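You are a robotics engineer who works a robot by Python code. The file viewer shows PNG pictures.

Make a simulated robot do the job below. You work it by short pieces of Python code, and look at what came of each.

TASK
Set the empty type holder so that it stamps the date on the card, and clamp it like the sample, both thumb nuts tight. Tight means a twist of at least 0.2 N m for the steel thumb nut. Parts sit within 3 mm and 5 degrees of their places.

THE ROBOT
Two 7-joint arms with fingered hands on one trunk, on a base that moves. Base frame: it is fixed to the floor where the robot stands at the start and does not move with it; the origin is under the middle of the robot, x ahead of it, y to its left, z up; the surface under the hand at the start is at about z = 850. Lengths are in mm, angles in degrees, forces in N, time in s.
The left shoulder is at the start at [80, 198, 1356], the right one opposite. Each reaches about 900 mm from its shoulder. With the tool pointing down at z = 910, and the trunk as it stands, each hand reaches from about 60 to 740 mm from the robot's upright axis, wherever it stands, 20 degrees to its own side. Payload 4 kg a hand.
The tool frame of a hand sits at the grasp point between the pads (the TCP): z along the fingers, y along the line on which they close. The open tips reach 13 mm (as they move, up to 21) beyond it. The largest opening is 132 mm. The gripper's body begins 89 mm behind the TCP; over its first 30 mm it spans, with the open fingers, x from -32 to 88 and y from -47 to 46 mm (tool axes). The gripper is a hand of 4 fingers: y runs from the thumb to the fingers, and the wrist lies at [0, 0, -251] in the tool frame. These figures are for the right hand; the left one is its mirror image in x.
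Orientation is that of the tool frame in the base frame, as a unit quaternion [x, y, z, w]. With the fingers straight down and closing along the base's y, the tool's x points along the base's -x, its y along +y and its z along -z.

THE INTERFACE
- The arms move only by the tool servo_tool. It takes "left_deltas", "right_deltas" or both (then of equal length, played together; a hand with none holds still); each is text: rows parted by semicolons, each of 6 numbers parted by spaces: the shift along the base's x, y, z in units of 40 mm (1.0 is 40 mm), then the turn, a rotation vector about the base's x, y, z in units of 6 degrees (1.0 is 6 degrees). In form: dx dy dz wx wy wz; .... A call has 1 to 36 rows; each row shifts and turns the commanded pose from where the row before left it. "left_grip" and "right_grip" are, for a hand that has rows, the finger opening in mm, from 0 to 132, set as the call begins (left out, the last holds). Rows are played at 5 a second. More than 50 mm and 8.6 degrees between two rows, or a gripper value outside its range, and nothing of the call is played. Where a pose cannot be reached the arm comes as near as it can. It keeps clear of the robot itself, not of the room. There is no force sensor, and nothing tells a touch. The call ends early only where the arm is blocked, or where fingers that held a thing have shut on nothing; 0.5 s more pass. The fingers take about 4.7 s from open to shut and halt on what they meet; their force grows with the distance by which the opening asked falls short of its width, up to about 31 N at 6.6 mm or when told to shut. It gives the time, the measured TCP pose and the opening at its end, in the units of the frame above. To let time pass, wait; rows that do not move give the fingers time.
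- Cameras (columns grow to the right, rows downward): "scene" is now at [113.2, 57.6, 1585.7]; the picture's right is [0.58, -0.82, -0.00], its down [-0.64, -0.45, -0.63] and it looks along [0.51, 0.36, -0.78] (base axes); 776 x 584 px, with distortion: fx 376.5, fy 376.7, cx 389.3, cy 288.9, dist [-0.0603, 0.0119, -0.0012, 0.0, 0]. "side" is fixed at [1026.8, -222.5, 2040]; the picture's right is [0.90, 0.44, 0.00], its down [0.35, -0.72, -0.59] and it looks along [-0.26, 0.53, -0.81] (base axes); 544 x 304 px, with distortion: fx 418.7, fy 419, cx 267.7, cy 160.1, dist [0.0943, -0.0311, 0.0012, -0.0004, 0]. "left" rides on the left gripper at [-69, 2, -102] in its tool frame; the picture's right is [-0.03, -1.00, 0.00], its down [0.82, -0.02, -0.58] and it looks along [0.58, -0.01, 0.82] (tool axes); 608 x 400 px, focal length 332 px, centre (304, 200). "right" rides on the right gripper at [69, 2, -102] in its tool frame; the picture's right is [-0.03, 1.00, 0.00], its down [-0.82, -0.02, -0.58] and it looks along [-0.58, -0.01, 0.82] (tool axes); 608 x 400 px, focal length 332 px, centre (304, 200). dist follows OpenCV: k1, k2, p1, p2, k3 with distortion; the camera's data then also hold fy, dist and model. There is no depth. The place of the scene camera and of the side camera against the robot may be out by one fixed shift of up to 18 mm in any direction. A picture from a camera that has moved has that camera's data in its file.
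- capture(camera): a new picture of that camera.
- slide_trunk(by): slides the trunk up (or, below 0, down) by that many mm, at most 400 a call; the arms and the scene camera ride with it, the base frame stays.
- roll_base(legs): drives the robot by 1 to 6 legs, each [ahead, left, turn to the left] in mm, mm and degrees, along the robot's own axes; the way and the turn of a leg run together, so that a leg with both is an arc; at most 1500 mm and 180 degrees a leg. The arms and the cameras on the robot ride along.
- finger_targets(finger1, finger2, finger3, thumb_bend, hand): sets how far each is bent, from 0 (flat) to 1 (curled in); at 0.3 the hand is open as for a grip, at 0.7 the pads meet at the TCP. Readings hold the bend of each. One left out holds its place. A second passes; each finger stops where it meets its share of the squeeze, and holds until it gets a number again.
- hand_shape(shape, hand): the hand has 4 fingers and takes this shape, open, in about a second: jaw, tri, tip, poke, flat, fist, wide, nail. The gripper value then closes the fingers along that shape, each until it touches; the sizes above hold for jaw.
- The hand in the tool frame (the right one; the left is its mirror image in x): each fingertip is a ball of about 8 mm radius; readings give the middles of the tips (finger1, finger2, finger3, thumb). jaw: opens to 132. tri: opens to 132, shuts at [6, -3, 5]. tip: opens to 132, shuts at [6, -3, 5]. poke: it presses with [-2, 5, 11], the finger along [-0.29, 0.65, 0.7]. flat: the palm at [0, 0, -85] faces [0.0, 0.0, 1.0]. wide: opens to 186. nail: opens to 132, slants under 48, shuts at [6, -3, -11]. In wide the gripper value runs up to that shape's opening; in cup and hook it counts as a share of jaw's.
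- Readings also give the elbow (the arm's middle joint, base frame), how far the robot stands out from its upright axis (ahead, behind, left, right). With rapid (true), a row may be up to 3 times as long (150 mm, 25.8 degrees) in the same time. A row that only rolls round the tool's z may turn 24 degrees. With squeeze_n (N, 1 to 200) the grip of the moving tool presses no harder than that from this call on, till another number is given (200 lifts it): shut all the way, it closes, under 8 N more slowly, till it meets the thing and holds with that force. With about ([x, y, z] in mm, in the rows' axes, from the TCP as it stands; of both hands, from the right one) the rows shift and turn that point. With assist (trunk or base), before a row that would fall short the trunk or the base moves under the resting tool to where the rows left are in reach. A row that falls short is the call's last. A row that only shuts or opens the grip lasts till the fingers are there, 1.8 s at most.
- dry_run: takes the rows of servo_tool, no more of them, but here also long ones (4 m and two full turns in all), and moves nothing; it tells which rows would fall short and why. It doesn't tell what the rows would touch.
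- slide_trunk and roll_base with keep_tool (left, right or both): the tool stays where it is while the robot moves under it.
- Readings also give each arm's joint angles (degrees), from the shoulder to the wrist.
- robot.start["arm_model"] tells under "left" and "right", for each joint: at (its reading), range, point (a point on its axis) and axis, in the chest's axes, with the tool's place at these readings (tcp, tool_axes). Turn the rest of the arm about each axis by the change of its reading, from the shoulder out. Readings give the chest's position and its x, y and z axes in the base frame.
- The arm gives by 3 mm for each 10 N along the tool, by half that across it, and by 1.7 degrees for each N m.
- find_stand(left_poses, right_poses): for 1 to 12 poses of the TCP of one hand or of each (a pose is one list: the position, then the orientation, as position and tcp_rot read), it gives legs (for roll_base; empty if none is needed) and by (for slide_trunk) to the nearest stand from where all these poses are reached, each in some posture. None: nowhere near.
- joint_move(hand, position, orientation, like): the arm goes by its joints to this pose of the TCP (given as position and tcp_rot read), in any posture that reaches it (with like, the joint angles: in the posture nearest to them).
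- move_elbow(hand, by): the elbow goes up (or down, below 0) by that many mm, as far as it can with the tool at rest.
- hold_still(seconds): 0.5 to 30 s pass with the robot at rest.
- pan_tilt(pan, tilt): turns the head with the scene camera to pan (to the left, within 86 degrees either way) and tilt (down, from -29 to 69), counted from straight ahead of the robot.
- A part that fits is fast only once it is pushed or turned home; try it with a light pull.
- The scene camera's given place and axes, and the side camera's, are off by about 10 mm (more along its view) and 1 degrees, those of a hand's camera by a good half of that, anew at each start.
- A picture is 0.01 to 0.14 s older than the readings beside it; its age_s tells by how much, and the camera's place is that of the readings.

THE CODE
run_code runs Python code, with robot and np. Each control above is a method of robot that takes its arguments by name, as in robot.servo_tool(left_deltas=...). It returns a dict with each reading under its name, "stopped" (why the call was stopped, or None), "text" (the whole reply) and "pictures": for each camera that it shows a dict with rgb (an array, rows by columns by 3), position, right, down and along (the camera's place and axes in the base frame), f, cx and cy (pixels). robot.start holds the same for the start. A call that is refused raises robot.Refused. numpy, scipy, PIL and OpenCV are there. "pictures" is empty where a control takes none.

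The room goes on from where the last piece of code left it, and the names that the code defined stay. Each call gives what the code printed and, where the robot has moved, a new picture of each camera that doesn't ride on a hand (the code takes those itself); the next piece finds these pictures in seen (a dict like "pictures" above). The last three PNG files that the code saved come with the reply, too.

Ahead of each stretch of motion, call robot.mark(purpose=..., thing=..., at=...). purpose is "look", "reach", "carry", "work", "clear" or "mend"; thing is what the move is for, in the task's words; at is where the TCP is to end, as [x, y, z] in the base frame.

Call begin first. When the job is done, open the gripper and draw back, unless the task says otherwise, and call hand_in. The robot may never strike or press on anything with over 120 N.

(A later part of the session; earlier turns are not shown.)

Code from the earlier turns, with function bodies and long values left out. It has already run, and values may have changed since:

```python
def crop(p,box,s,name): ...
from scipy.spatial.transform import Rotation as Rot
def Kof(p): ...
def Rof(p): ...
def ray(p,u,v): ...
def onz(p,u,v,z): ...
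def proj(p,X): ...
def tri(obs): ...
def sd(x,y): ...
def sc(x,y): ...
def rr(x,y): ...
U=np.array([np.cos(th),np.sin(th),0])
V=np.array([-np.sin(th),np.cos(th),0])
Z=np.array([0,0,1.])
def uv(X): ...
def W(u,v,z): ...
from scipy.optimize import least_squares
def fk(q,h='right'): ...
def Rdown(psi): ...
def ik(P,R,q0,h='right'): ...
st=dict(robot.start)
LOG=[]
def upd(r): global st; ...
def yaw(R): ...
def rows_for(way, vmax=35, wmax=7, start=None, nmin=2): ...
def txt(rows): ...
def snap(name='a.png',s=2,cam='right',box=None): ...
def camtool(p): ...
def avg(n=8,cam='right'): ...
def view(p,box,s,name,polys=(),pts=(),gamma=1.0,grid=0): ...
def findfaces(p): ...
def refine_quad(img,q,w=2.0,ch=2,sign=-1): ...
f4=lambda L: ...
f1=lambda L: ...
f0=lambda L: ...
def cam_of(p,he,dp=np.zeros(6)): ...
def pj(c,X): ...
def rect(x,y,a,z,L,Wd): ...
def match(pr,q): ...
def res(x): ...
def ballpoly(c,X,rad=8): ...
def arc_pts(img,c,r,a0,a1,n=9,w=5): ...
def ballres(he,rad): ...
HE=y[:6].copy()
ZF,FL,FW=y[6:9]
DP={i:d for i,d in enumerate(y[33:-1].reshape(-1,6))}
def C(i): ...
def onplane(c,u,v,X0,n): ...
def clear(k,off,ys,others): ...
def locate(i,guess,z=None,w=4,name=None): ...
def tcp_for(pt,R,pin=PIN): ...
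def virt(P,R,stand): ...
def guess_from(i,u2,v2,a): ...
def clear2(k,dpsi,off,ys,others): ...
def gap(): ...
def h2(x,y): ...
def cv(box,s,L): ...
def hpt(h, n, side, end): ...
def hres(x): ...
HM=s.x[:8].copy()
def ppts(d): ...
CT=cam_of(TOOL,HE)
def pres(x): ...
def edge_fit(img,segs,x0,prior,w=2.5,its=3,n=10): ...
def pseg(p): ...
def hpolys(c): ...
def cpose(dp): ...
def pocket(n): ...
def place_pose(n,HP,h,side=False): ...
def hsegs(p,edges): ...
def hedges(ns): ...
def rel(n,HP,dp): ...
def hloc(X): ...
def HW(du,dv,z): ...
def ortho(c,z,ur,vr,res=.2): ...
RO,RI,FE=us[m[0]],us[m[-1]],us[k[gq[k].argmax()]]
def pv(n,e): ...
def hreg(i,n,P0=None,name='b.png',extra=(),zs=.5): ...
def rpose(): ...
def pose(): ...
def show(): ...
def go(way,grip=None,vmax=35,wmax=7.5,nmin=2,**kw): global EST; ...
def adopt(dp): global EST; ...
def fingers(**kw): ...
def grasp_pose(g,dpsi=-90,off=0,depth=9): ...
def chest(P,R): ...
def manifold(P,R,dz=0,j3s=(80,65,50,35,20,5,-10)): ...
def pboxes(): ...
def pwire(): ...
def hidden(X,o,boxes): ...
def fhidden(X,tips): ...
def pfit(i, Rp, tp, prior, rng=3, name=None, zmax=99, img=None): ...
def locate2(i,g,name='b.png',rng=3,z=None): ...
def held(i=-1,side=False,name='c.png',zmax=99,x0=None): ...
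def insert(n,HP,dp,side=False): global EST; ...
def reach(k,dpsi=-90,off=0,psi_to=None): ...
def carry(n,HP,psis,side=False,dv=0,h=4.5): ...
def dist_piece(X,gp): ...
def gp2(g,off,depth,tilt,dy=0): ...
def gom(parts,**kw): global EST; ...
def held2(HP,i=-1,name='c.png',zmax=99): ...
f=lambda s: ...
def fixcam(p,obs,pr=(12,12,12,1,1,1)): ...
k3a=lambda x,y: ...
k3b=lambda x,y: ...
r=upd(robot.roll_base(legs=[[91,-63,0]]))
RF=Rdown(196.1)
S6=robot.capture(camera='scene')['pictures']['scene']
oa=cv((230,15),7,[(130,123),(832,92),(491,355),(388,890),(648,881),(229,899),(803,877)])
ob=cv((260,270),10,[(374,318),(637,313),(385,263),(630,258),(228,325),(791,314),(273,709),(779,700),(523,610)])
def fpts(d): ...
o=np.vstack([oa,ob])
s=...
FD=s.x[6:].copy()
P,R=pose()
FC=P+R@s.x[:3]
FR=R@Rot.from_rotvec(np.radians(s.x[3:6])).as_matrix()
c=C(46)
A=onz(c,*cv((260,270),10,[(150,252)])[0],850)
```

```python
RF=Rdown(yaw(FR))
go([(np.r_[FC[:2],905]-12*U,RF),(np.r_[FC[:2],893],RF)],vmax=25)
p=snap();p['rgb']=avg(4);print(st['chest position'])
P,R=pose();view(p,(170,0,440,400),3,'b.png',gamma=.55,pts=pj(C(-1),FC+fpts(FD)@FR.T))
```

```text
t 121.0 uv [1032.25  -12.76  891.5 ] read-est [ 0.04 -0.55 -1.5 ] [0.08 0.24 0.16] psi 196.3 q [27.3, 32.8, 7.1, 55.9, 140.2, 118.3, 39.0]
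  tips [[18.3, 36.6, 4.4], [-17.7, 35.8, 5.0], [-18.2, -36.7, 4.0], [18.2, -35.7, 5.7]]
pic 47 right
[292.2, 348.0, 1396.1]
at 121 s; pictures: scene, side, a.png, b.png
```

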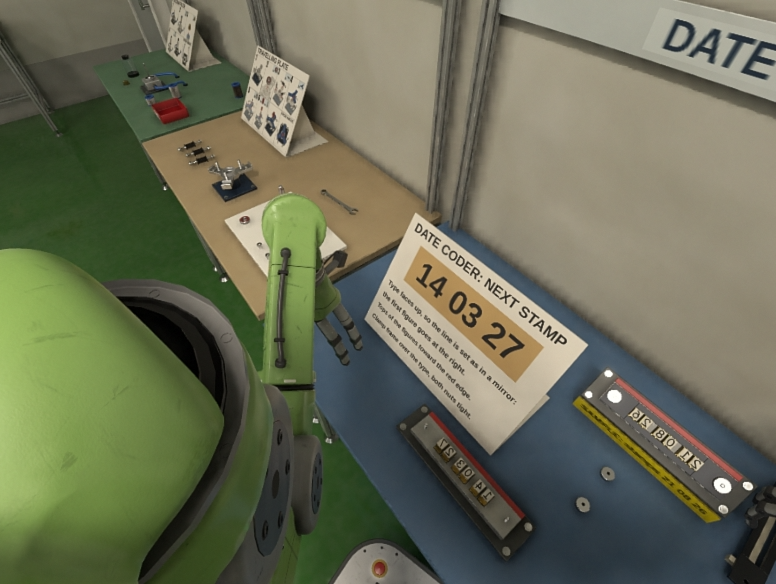

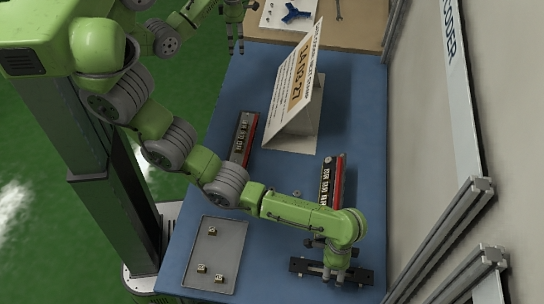

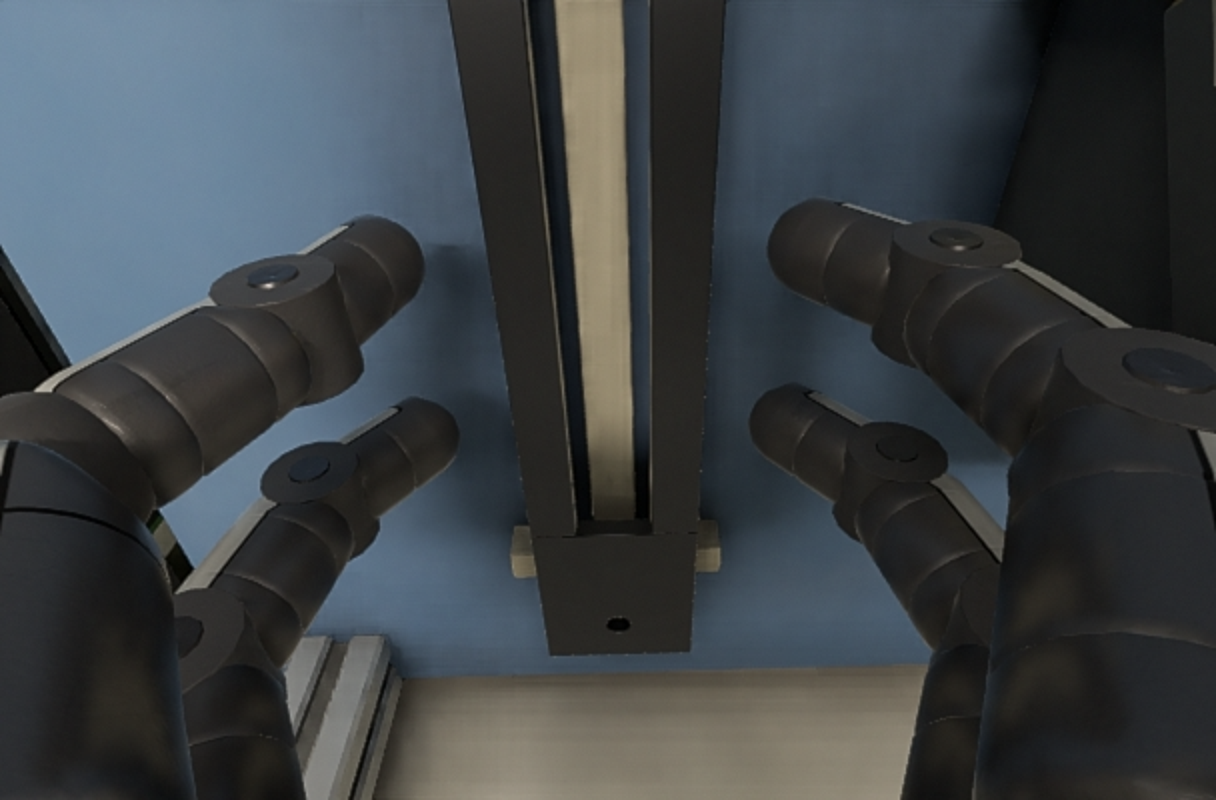

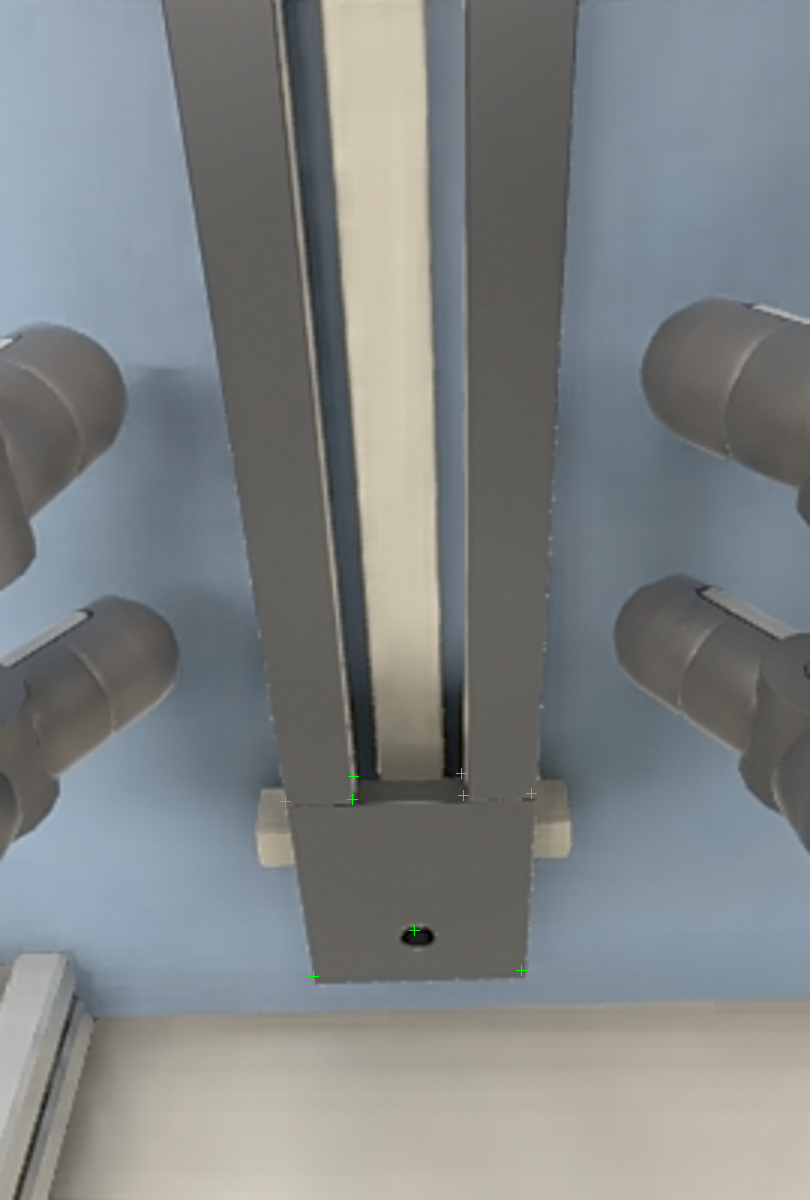

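```python
def fedges(d,near=False,inner=True,xs=None):
    L,Wd,WL,WW,Tk=d;E=[]
    xs=xs or [(a,a-20) for a in range(40,-100,-20)]+[(-100,-L/2)]+([(L/2,95),(70,40)] if near else [])
    for a,b in xs:
        for sg in(-1,1):
            E.append([(a,sg*Wd/2,0),(b,sg*Wd/2,0)])
            if inner and b>-WL/2 and a<WL/2: E.append([(a,sg*WW/2,0),(b,sg*WW/2,0)])
    E.append([(-L/2,-Wd/2,0),(-L/2,Wd/2,0)])
    if inner: E.append([(-WL/2,-5,Tk),(-WL/2,5,Tk)])
    if near: E.append([(L/2,-Wd/2,Tk),(L/2,Wd/2,Tk)]);E.append([(WL/2,-5,0),(WL/2,5,0)])
    return np.array(E,float)
def fseg(x,d,**kw): return pj(CT,Rot.from_rotvec(np.radians(x[3:6])).apply(fedges(d,**kw).reshape(-1,3))+x[:3]).reshape(-1,2,2)
x46,e,Q=edge_fit(LOG[46]['rgb'],lambda x:fseg(x,x[6:],near=True),s.x,np.array([2,2,2,.5,.5,1,.01,1,1,1,.2]),w=2);print(x46,e);FD=x46[6:].copy()
P,R=pose();x0=np.r_[R.T@(FC-P),np.degrees(Rot.from_matrix(R.T@FR).as_rotvec())]
x47,e,Q=edge_fit(LOG[47]['rgb'],lambda x:fseg(x,FD),x0,np.array([2,2,2,.5,.5,1]),w=3);print(x0,x47,e)
print(uv(P+R@x47[:3]))
view(LOG[47],(170,0,440,400),3,'b.png',gamma=.55,polys=list(fseg(x47,FD)))
```

```text
[-80.57   1.02  61.52   0.12   0.23  -0.11 238.4   43.66 134.64  18.92   5.61] 0.249416176193216
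[ 0.    0.   22.88  0.13  0.39 -0.  ] [-0.3   0.64 22.47  3.08  0.02 -0.03] 0.2606274317518827
[1032.51  -11.57  870.53]
at 121 s; pictures: b.png
```

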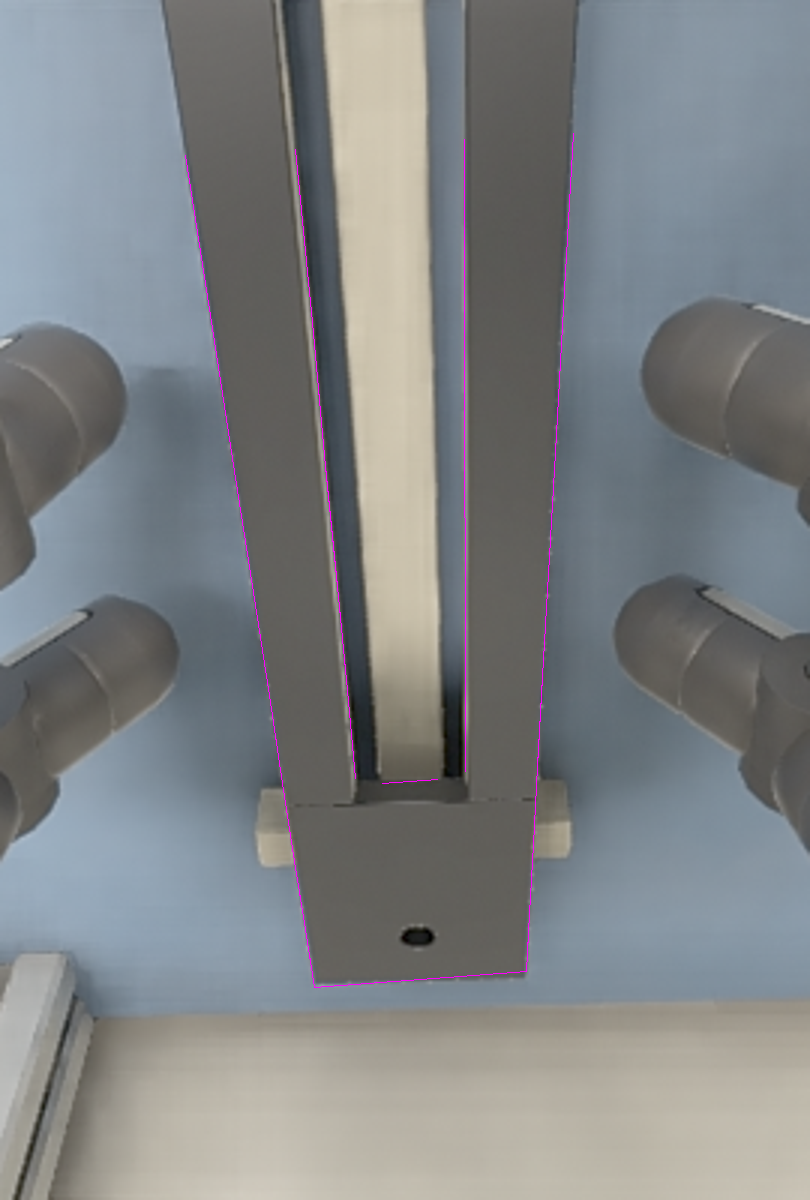

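```python
def fedges(d,near=False,inner=True,xs=None):
    L,Wd,WL,WW,Tk=d;E=[]
    xs=xs or [(a,a-20) for a in range(40,-100,-20)]+[(-100,-L/2)]+([(L/2,95),(70,40)] if near else [])
    for a,b in xs:
        for sg in(-1,1):
            E.append([(a,sg*Wd/2,0),(b,sg*Wd/2,0)])
            if inner and b>-WL/2 and a<WL/2: E.append([(a,sg*WW/2,Tk),(b,sg*WW/2,Tk)])
    E.append([(-L/2,-Wd/2,0),(-L/2,Wd/2,0)])
    if inner: E.append([(-WL/2,-5,Tk),(-WL/2,5,Tk)])
    if near: E.append([(L/2,-Wd/2,Tk),(L/2,Wd/2,Tk)]);E.append([(WL/2,-5,0),(WL/2,5,0)])
    return np.array(E,float)
x46,e,Q=edge_fit(LOG[46]['rgb'],lambda x:fseg(x,x[6:],near=True),np.r_[x46[:9],19.8,x46[10]],np.array([2,2,2,.3,.5,1,.01,1,1,1,.2]),w=2);print(x46,e);FD=x46[6:].copy()
x47,e,Q=edge_fit(LOG[47]['rgb'],lambda x:fseg(x,FD),x0,np.array([2,2,2,.3,.5,1]),w=3);print(x47,e)
assert 21.5<x47[2]<24
P,R=pose();T=P+R@np.array([x47[0],x47[1],x47[2]+.3+2.75-5.5])
go([(T,R)],vmax=8)
snap('c.png')
r=upd(robot.servo_tool(right_deltas='0 0 0 0 0 0',right_grip=35,squeeze_n=22));show();print(st['right_gripper_width'])
snap()
```

```text
[-80.63   0.98  61.43  -0.15   0.28  -0.1  238.4   43.63 134.98  19.65   5.89] 0.2119613147845047
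[-0.19  0.4  22.32 -0.23 -0.04 -0.04] 0.2859815672682382
t 122.2 uv [1032.35  -10.6   871.1 ] read-est [-0.04  1.21 -2.03] [0.21 0.15 0.16] psi 196.3 q [27.1, 33.8, 4.6, 53.9, 143.2, 112.8, 42.2]
  tips [[18.3, 36.6, 4.4], [-17.7, 35.8, 5.0], [-18.2, -36.7, 4.0], [18.2, -35.7, 5.7]]
pic 48 right
t 123.7 uv [1032.75  -10.3   871.4 ] read-est [ 0.36  1.51 -1.73] [0.1  0.13 0.16] psi 196.3 q [27.1, 33.8, 4.7, 53.9, 143.2, 112.8, 42.2]
  tips [[18.4, 27.2, 3.7], [-17.6, 26.5, 4.2], [-18.6, -27.7, 3.8], [18.1, -27.4, 3.4]]
41.2
pic 49 right
at 124 s; pictures: scene, side, c.png, a.png
```

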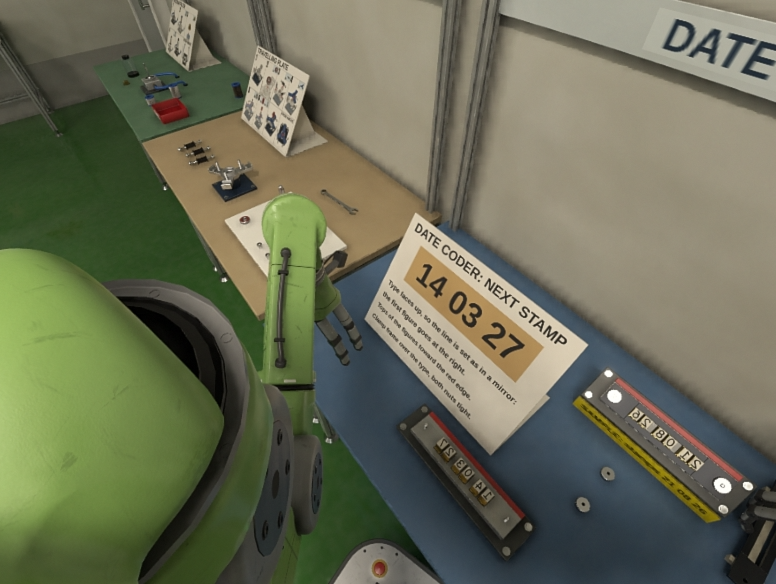

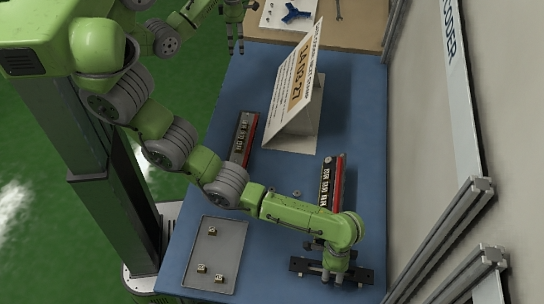

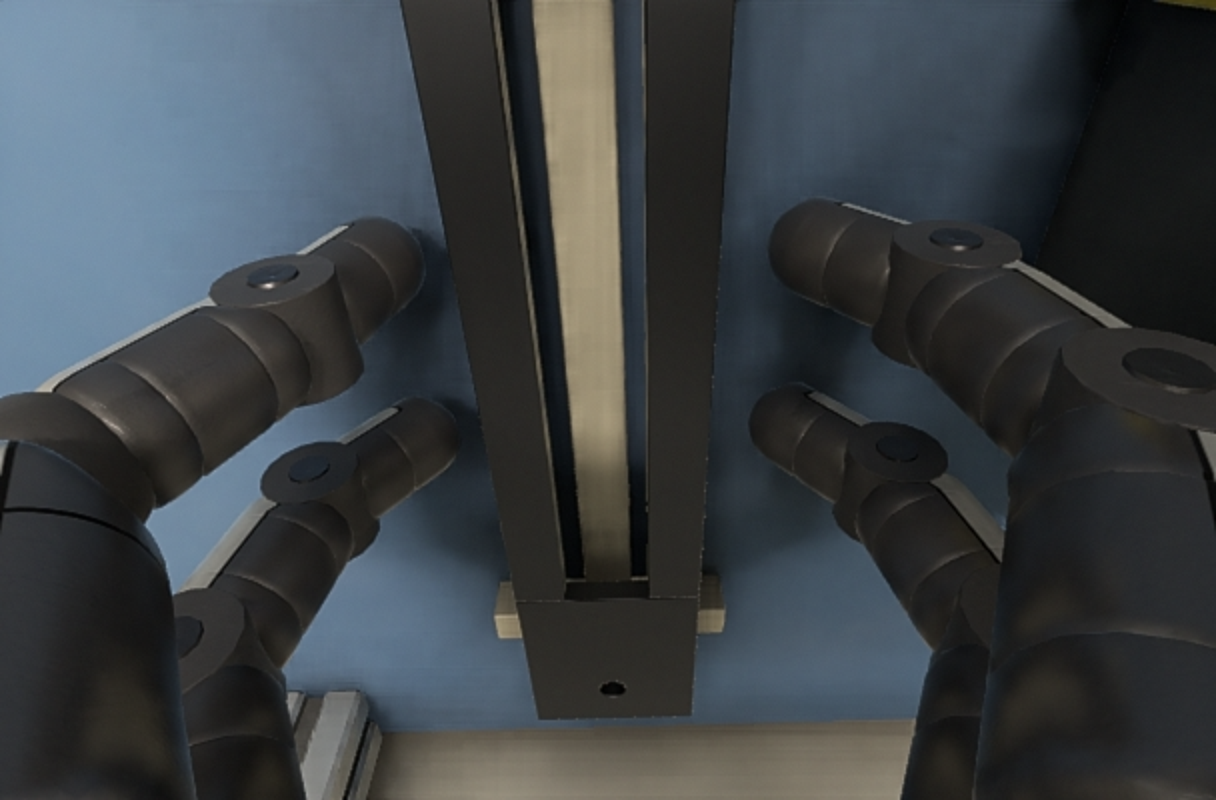

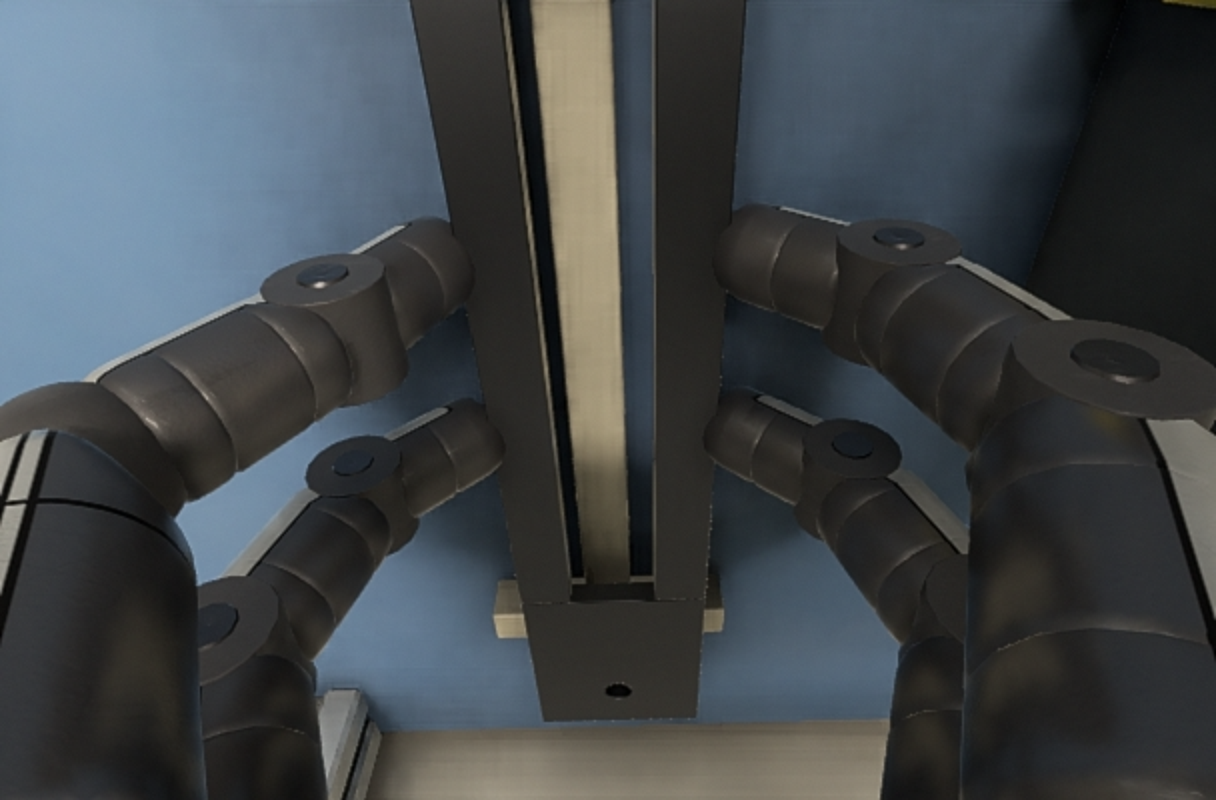

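```python
robot.mark(purpose='carry',thing='clamp frame',at=HW(0,0,890).tolist())
P,R=pose();go([(P+24*Z,R)],vmax=8)
p=snap();p['rgb']=avg(3)
XS=[(55,35),(5,-5),(-35,-60),(-70,-95),(-95,-119)]
FH,e,Q=edge_fit(p['rgb'],lambda x:fseg(x,FD,xs=XS),[0,0,2,0,0,0],np.array([2,2,2,1,2,1]),w=4);print(FH,e)
view(p,(170,0,440,400),3,'b.png',gamma=.55,polys=list(fseg(FH,FD,xs=XS)))
```

```text
t 124.8 uv [1030.88  -11.01  895.6 ] read-est [-1.51  0.8  -1.53] [0.11 0.02 0.05] psi 196.2 q [27.1, 32.1, 8.0, 56.8, 139.7, 119.4, 38.6]
  tips [[18.4, 27.2, 3.7], [-17.6, 26.5, 4.2], [-18.6, -27.7, 3.8], [18.1, -27.4, 3.4]]
pic 50 right
[-0.89 -0.1   1.5   0.03  0.16 -0.1 ] 0.27102238607787676
at 125 s; pictures: scene, side, a.png, b.png
```

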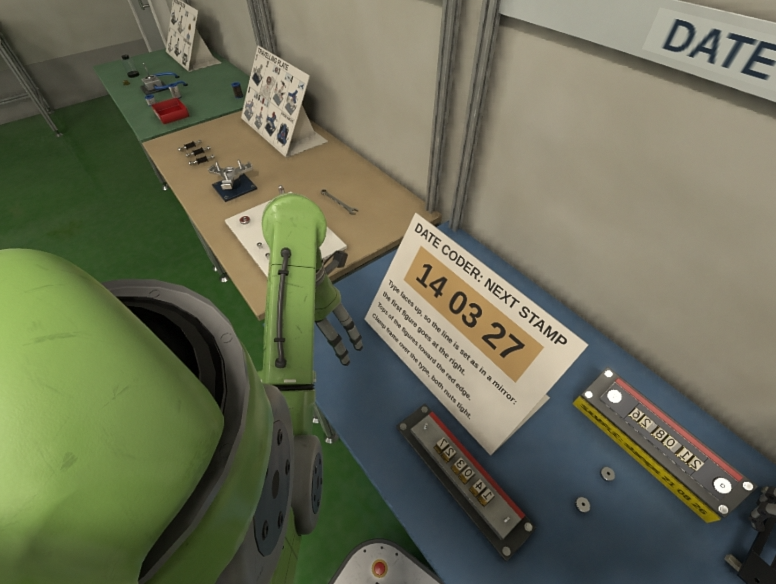

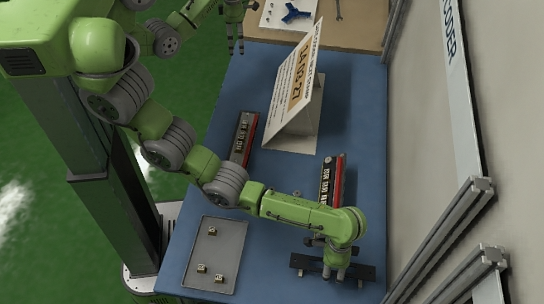

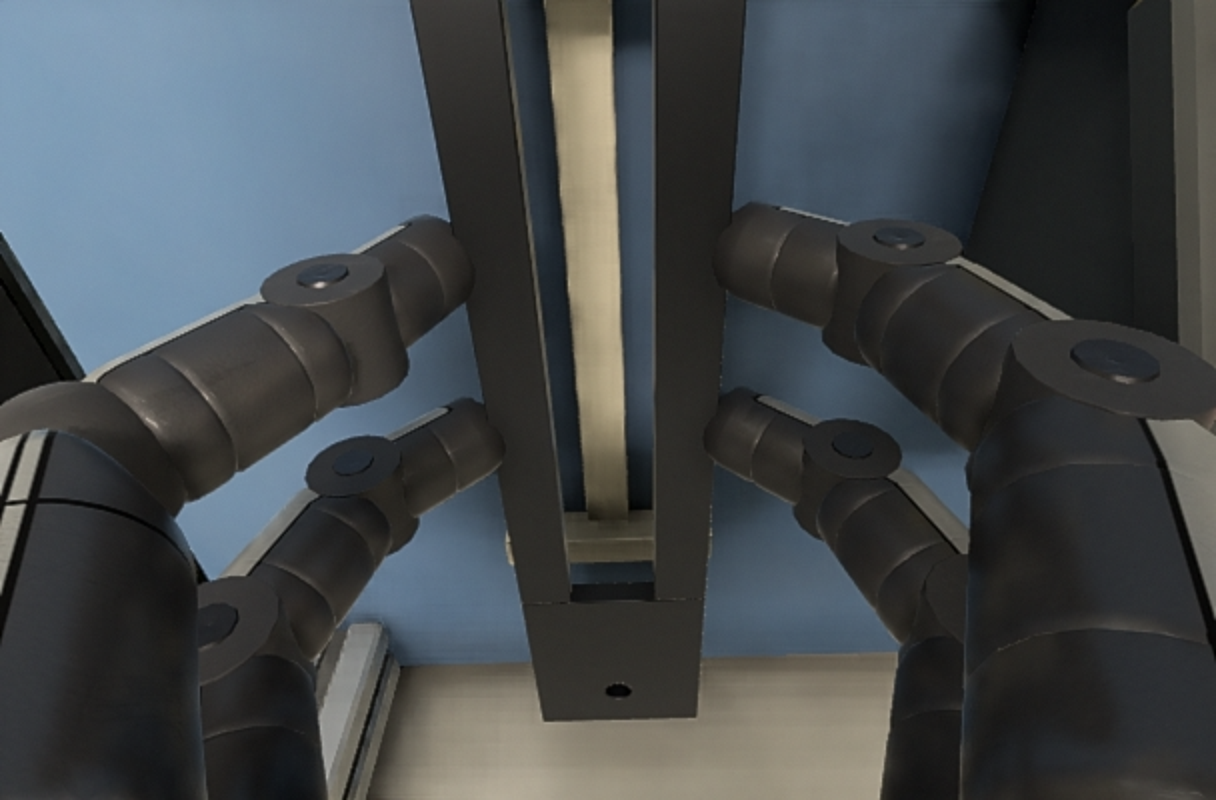

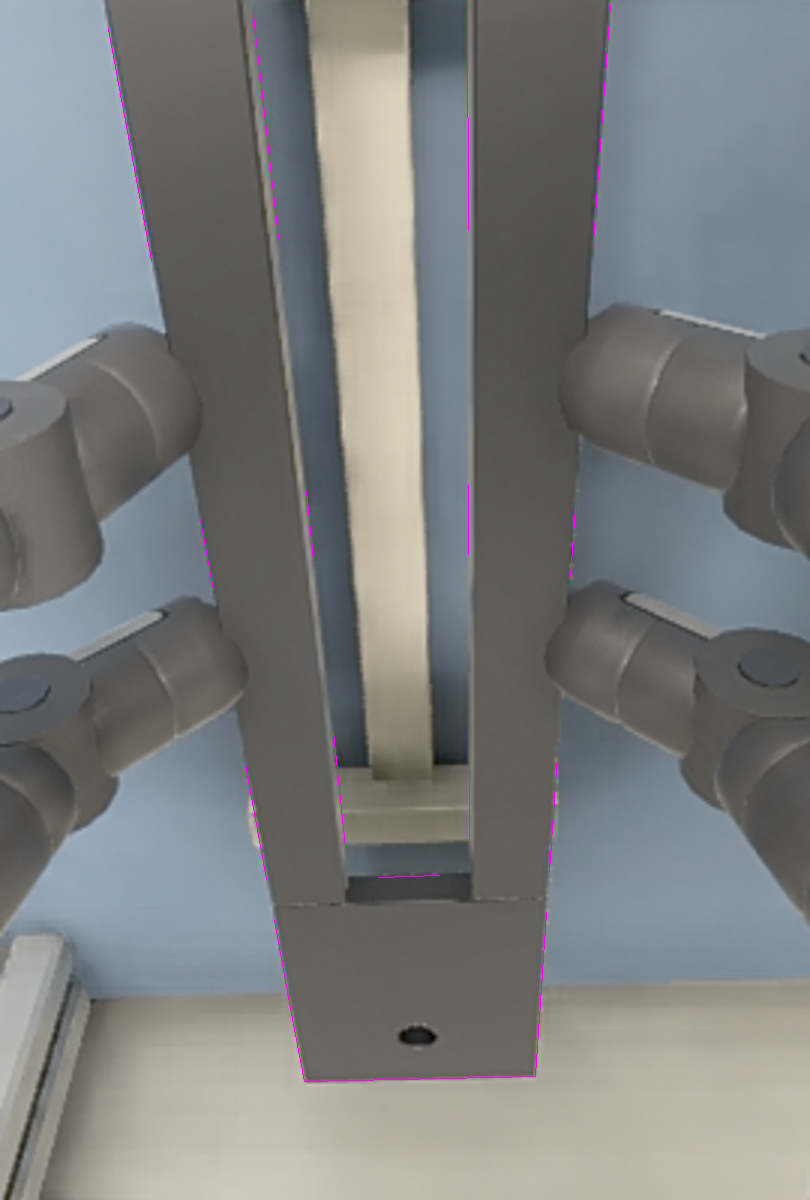

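```python
def frame_pose(FH,zb):  # zb: height of the frame's underside
    Rp=Rot.from_rotvec(np.radians(FH[3:6])).as_matrix();R=Rdown(286.1+HM[2])@Rp.T
    return HW(0,0.1,zb+FD[4])-R@FH[:3],R
Tf,Rf=frame_pose(FH,911);P,R=pose()
go([(W(940,-12,920),R),(W(840,25,928),Rdown(204)),(W(790,190,930),Rdown(252)),(W(712,335,928),Rdown(281)),(Tf+W(2,-14,6),Rf),(Tf,Rf)],vmax=26,wmax=6)
p=snap();p['rgb']=avg(4)
FH,e,Q=edge_fit(p['rgb'],lambda x:fseg(x,FD,xs=XS),FH,np.array([1,1,1,.5,1,1]),w=2);print(FH,e)
c=C(-1);hl=[pj(c,[HW(u_,-60,HM[3]),HW(u_,120.4,HM[3])]) for u_ in (RO,FE)]+[pj(c,rect(*pocket(n)[:2],16.45,898,FL,FW)) for n in range(6)]
view(p,(170,0,440,400),3,'b.png',gamma=.7,polys=hl)
```

```text
t 131.3 uv [682.05 412.54 918.  ] read-est [ 0.09  0.73 -0.39] [-0.12  0.34  0.08] psi 286.4 q [-44.9, -9.2, 32.1, 88.9, 121.8, 146.0, 2.7]
  tips [[18.4, 27.2, 3.7], [-17.6, 26.5, 4.2], [-18.6, -27.7, 3.8], [18.1, -27.4, 3.4]]
pic 51 right
[-1.25 -0.11  2.1  -0.44  0.   -0.12] 0.2686725253529083
at 131 s; pictures: scene, side, a.png, b.png
```

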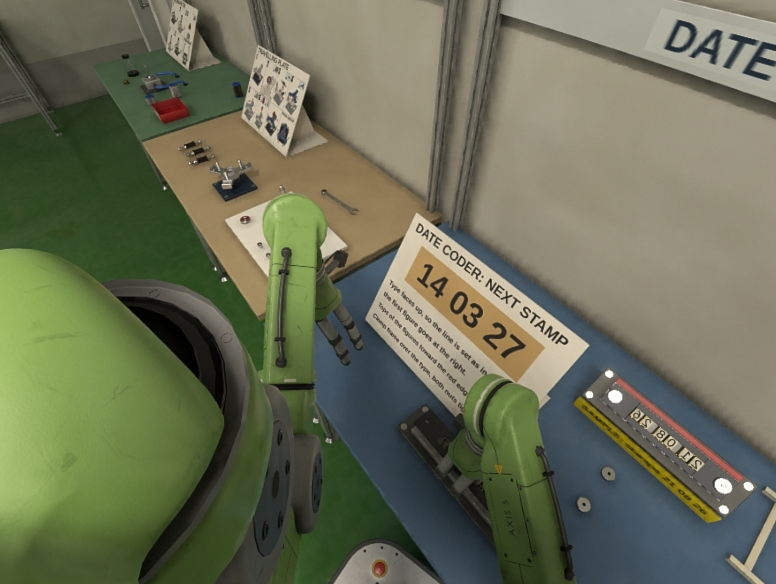

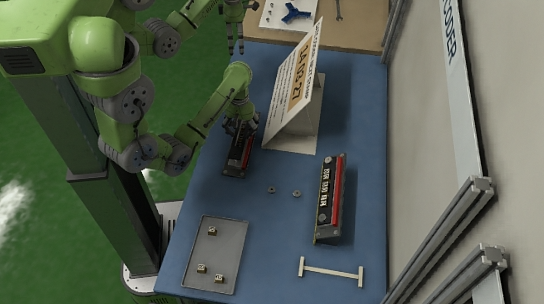

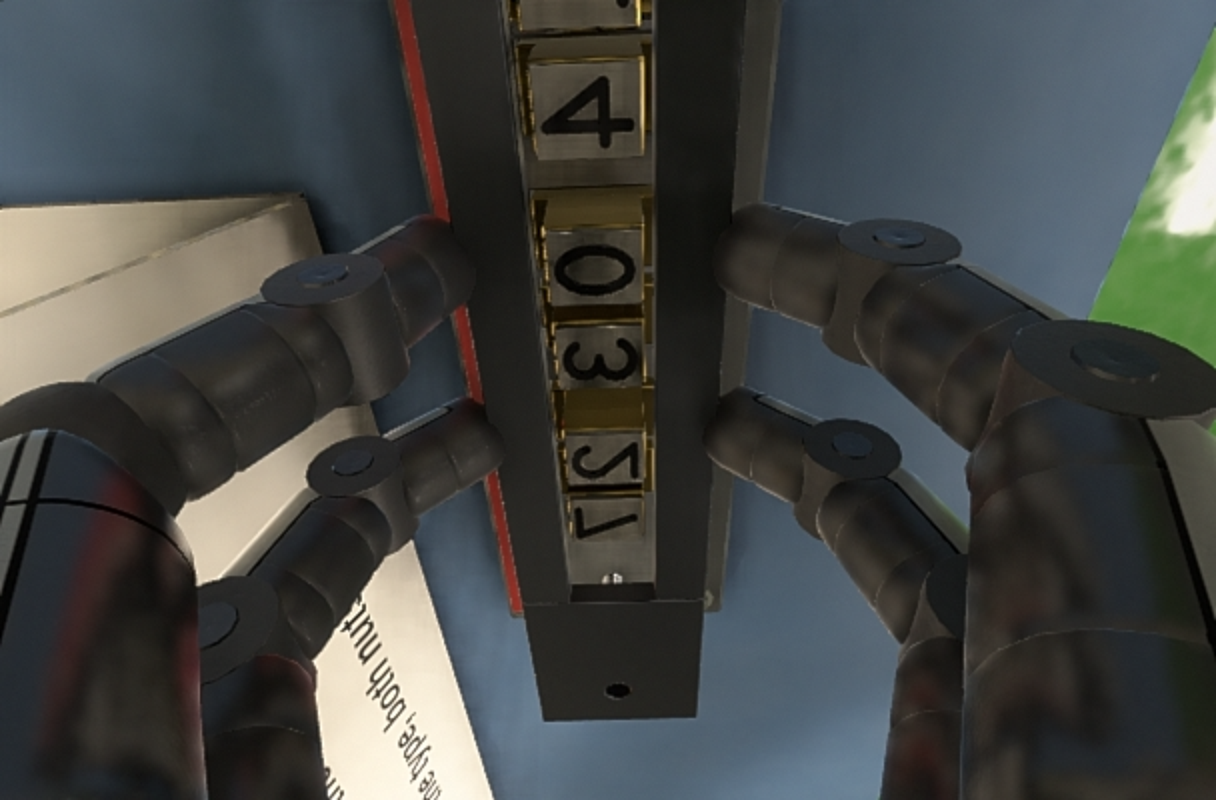

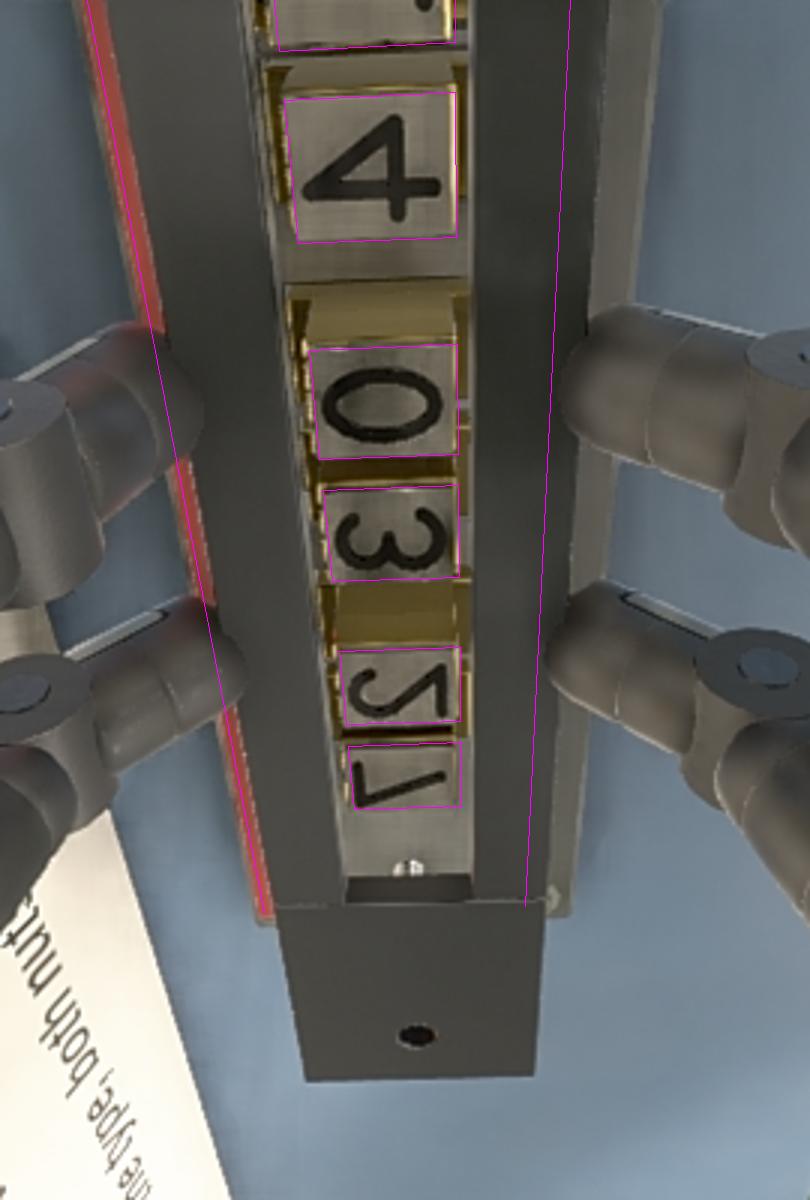

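```python
def freg(i=-1,d0=np.zeros(6),w=2.5):
    p=LOG[i];E=[]
    for n in range(1,6):
        q=rect(*pocket(n)[:2],16.45,898,FL,FW)
        E+=[(q[j],q[(j+1)%4]) for j in (0,2,3)]
    for a,b in[(-60,-40),(-40,-20),(15,30),(70,95),(95,118)]: E.append((HW(RO,a,HM[3]),HW(RO,b,HM[3])))
    for n in (1,2): E.append((HW(-8,pv(n,-1),HM[3]),HW(8,pv(n,-1),HM[3])))
    E=np.array(E);segs=lambda dp:pj(cam_of(p,HE,dp),E.reshape(-1,3)).reshape(-1,2,2)
    dp,e,Q=edge_fit(p['rgb'],segs,d0,np.array([1.5,1.5,1,.15,.15,.5]),w=w);DP[i%len(LOG)]=dp;print('dp',uv(dp[:3]),dp[3:],e)
    view(p,(190,0,410,310),4,'b.png',gamma=.7,polys=list(segs(dp)));return dp
def frel(dp):
    P,R=cpose(dp);Rp=Rot.from_rotvec(np.radians(FH[3:6])).as_matrix()
    for nm,x in(('right hole',104.7),('left hole',-104.7)): print(nm,hloc(P+R@(Rp@np.array([x,0,FD[4]])+FH[:3])))
dp=freg(d0=np.r_[-.5*U,0,0,0]);frel(dp)
FH=np.array([-1.1,-.1,1.85,-.2,.08,-.11])
adopt(dp);go([frame_pose(FH,900.3)],vmax=5)
p=snap();p['rgb']=avg(4);dp=freg();frel(dp)
view(p,(220,0,360,370),4,'c.png',gamma=.6)
```

```text
dp [-0.37  0.85 -2.04] [0.28 0.34 0.32] 0.2986598851647537
right hole [   0.16 -103.31  907.42]
left hole [ -1.06 106.07 909.33]
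t 132.2 uv [682.75 409.53 907.7 ] read-est [ 0.78 -2.07 -0.33] [-0.36  0.05 -0.08] psi 286.3 q [-45.2, -8.8, 30.3, 89.1, 123.0, 143.8, 4.5]
  tips [[18.4, 27.2, 3.7], [-17.6, 26.5, 4.2], [-18.6, -27.7, 3.8], [18.1, -27.4, 3.4]]
pic 52 right
dp [-1.05 -0.58 -0.38] [ 0.29 -0.58  0.2 ] 0.36097589924976825
right hole [  -0.62 -105.15  899.72]
left hole [ -1.33 104.25 900.12]
at 132 s; pictures: scene, side, a.png, b.png, c.png
```

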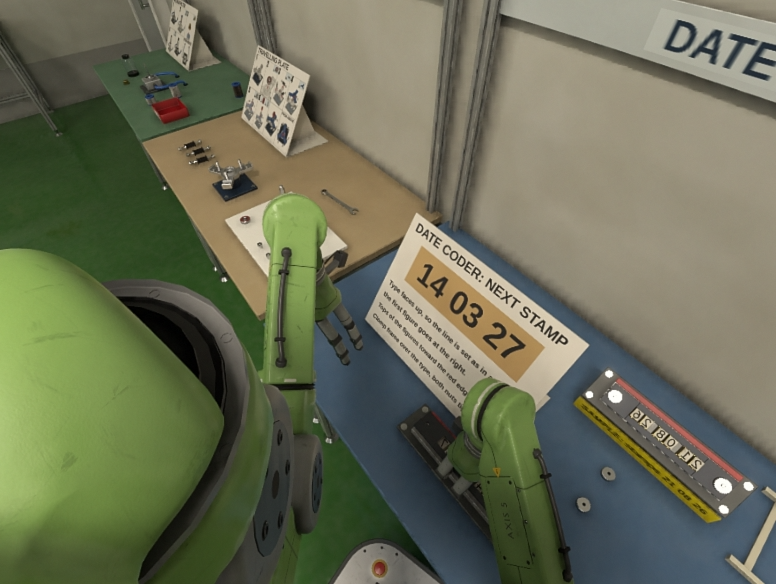

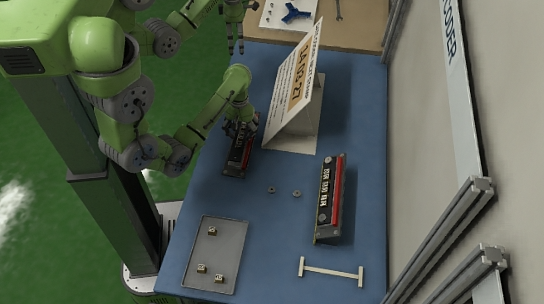

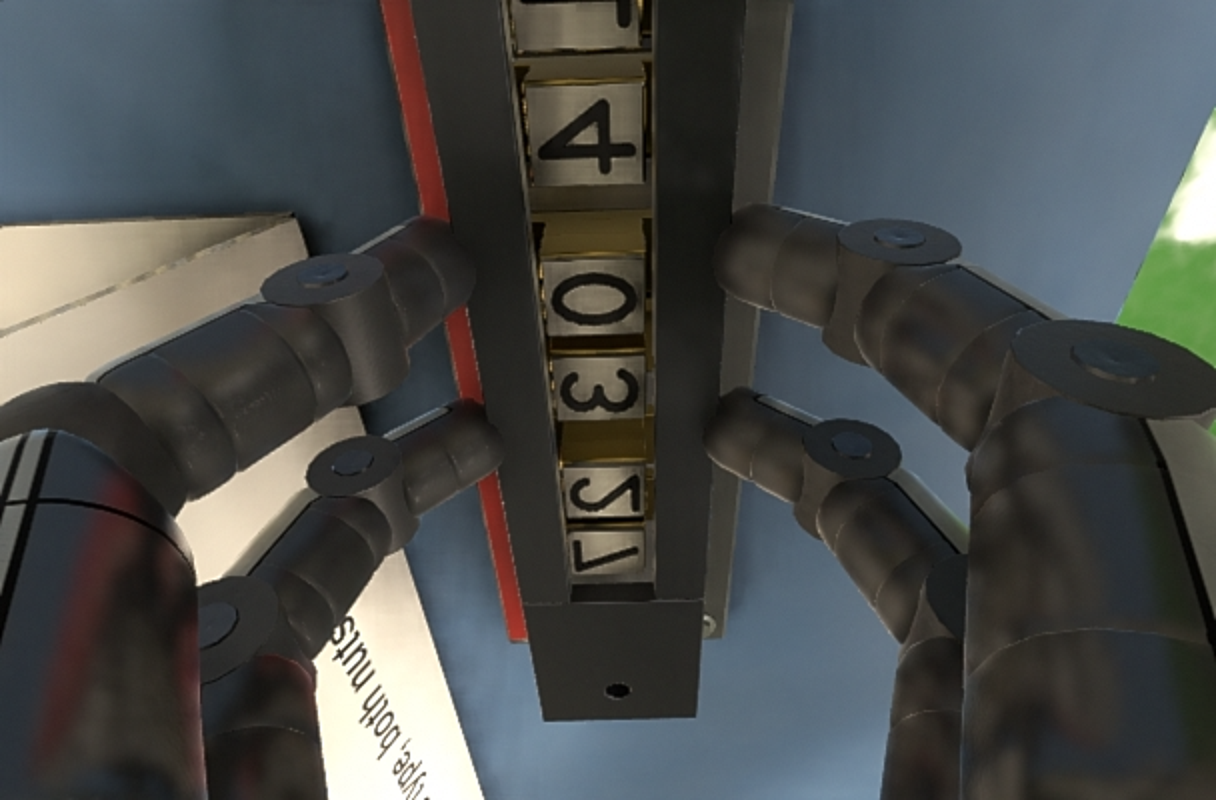

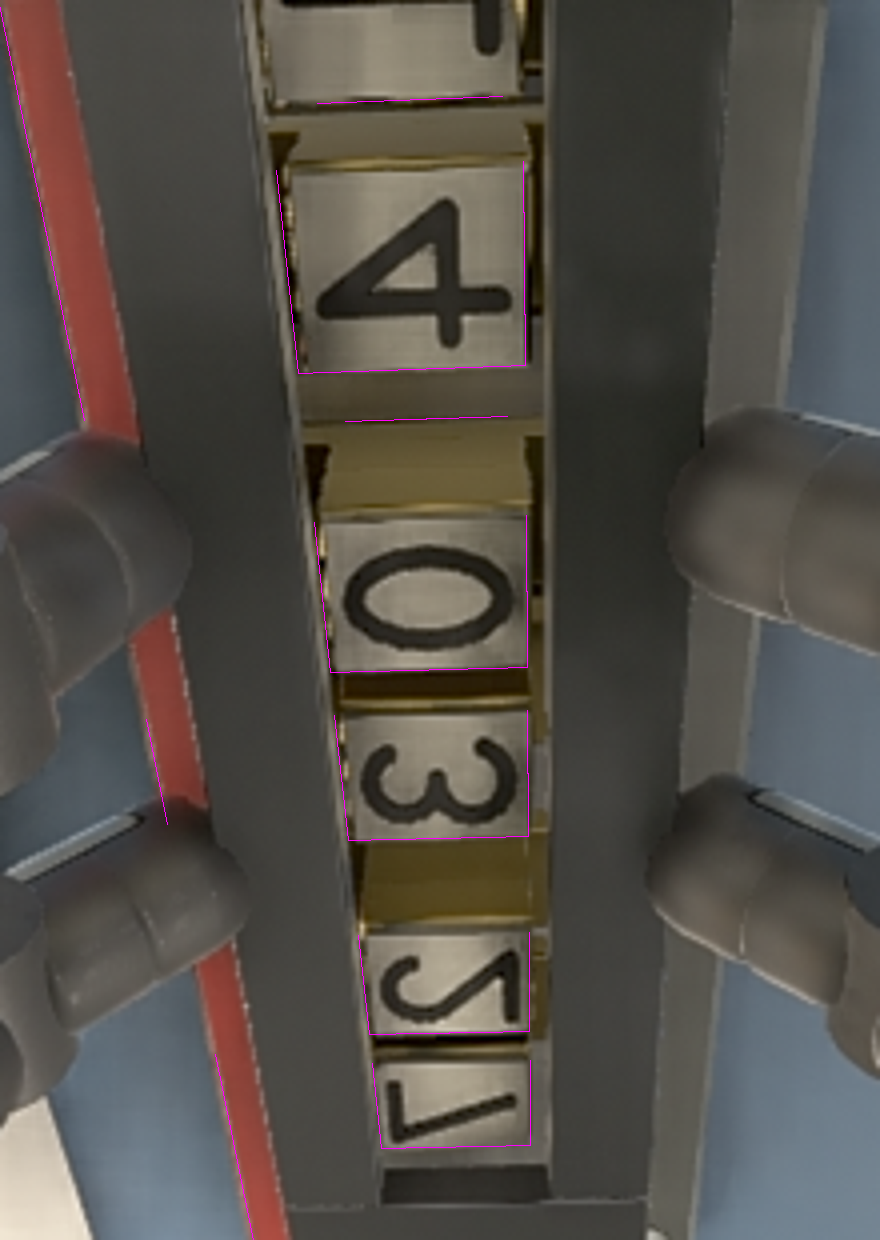

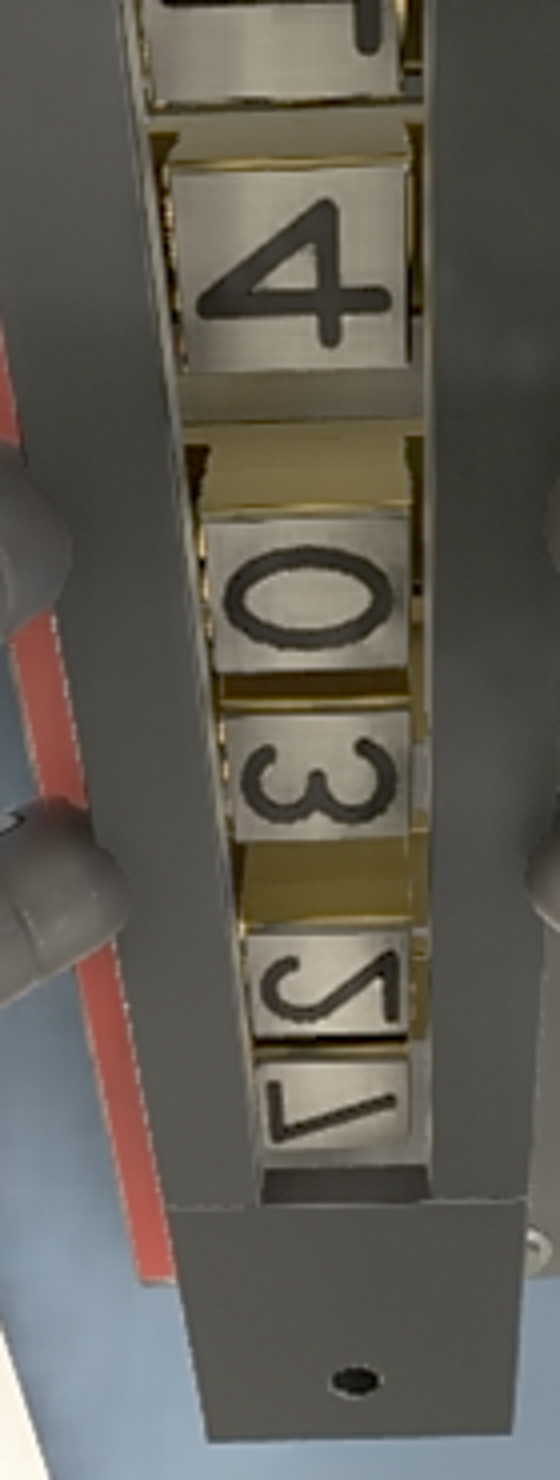

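```python
P,R=pose();R2=Rot.from_euler('z',-.12,degrees=True).as_matrix()@R;P2=P+.65*U+.5*V
gom([([(P2-.7*Z,R2)],2,5),([(P2-7*Z,R2)],2,5)])
p=snap();p['rgb']=avg(4)
f2,e,Q=edge_fit(p['rgb'],lambda x:fseg(x,FD,xs=XS,inner=False),FH,np.array([1,1,1,.5,1,1]),w=3);print(f2,e)
view(p,(190,0,410,370),4,'b.png',gamma=.6)
```

```text
t 133.8 uv [682.48 413.66 901.3 ] read-est [-0.13  1.56  0.27] [-0.54  0.19 -0.37] psi 285.8 q [-45.2, -7.9, 28.6, 88.8, 124.6, 141.7, 6.5]
  tips [[18.4, 27.2, 3.7], [-17.6, 26.5, 4.2], [-18.6, -27.7, 3.8], [18.1, -27.4, 3.4]]
pic 53 right
[-3.04 -0.1   2.3  -0.1   0.09 -0.12] 0.21453772500724666
at 134 s; pictures: scene, side, a.png, b.png
```

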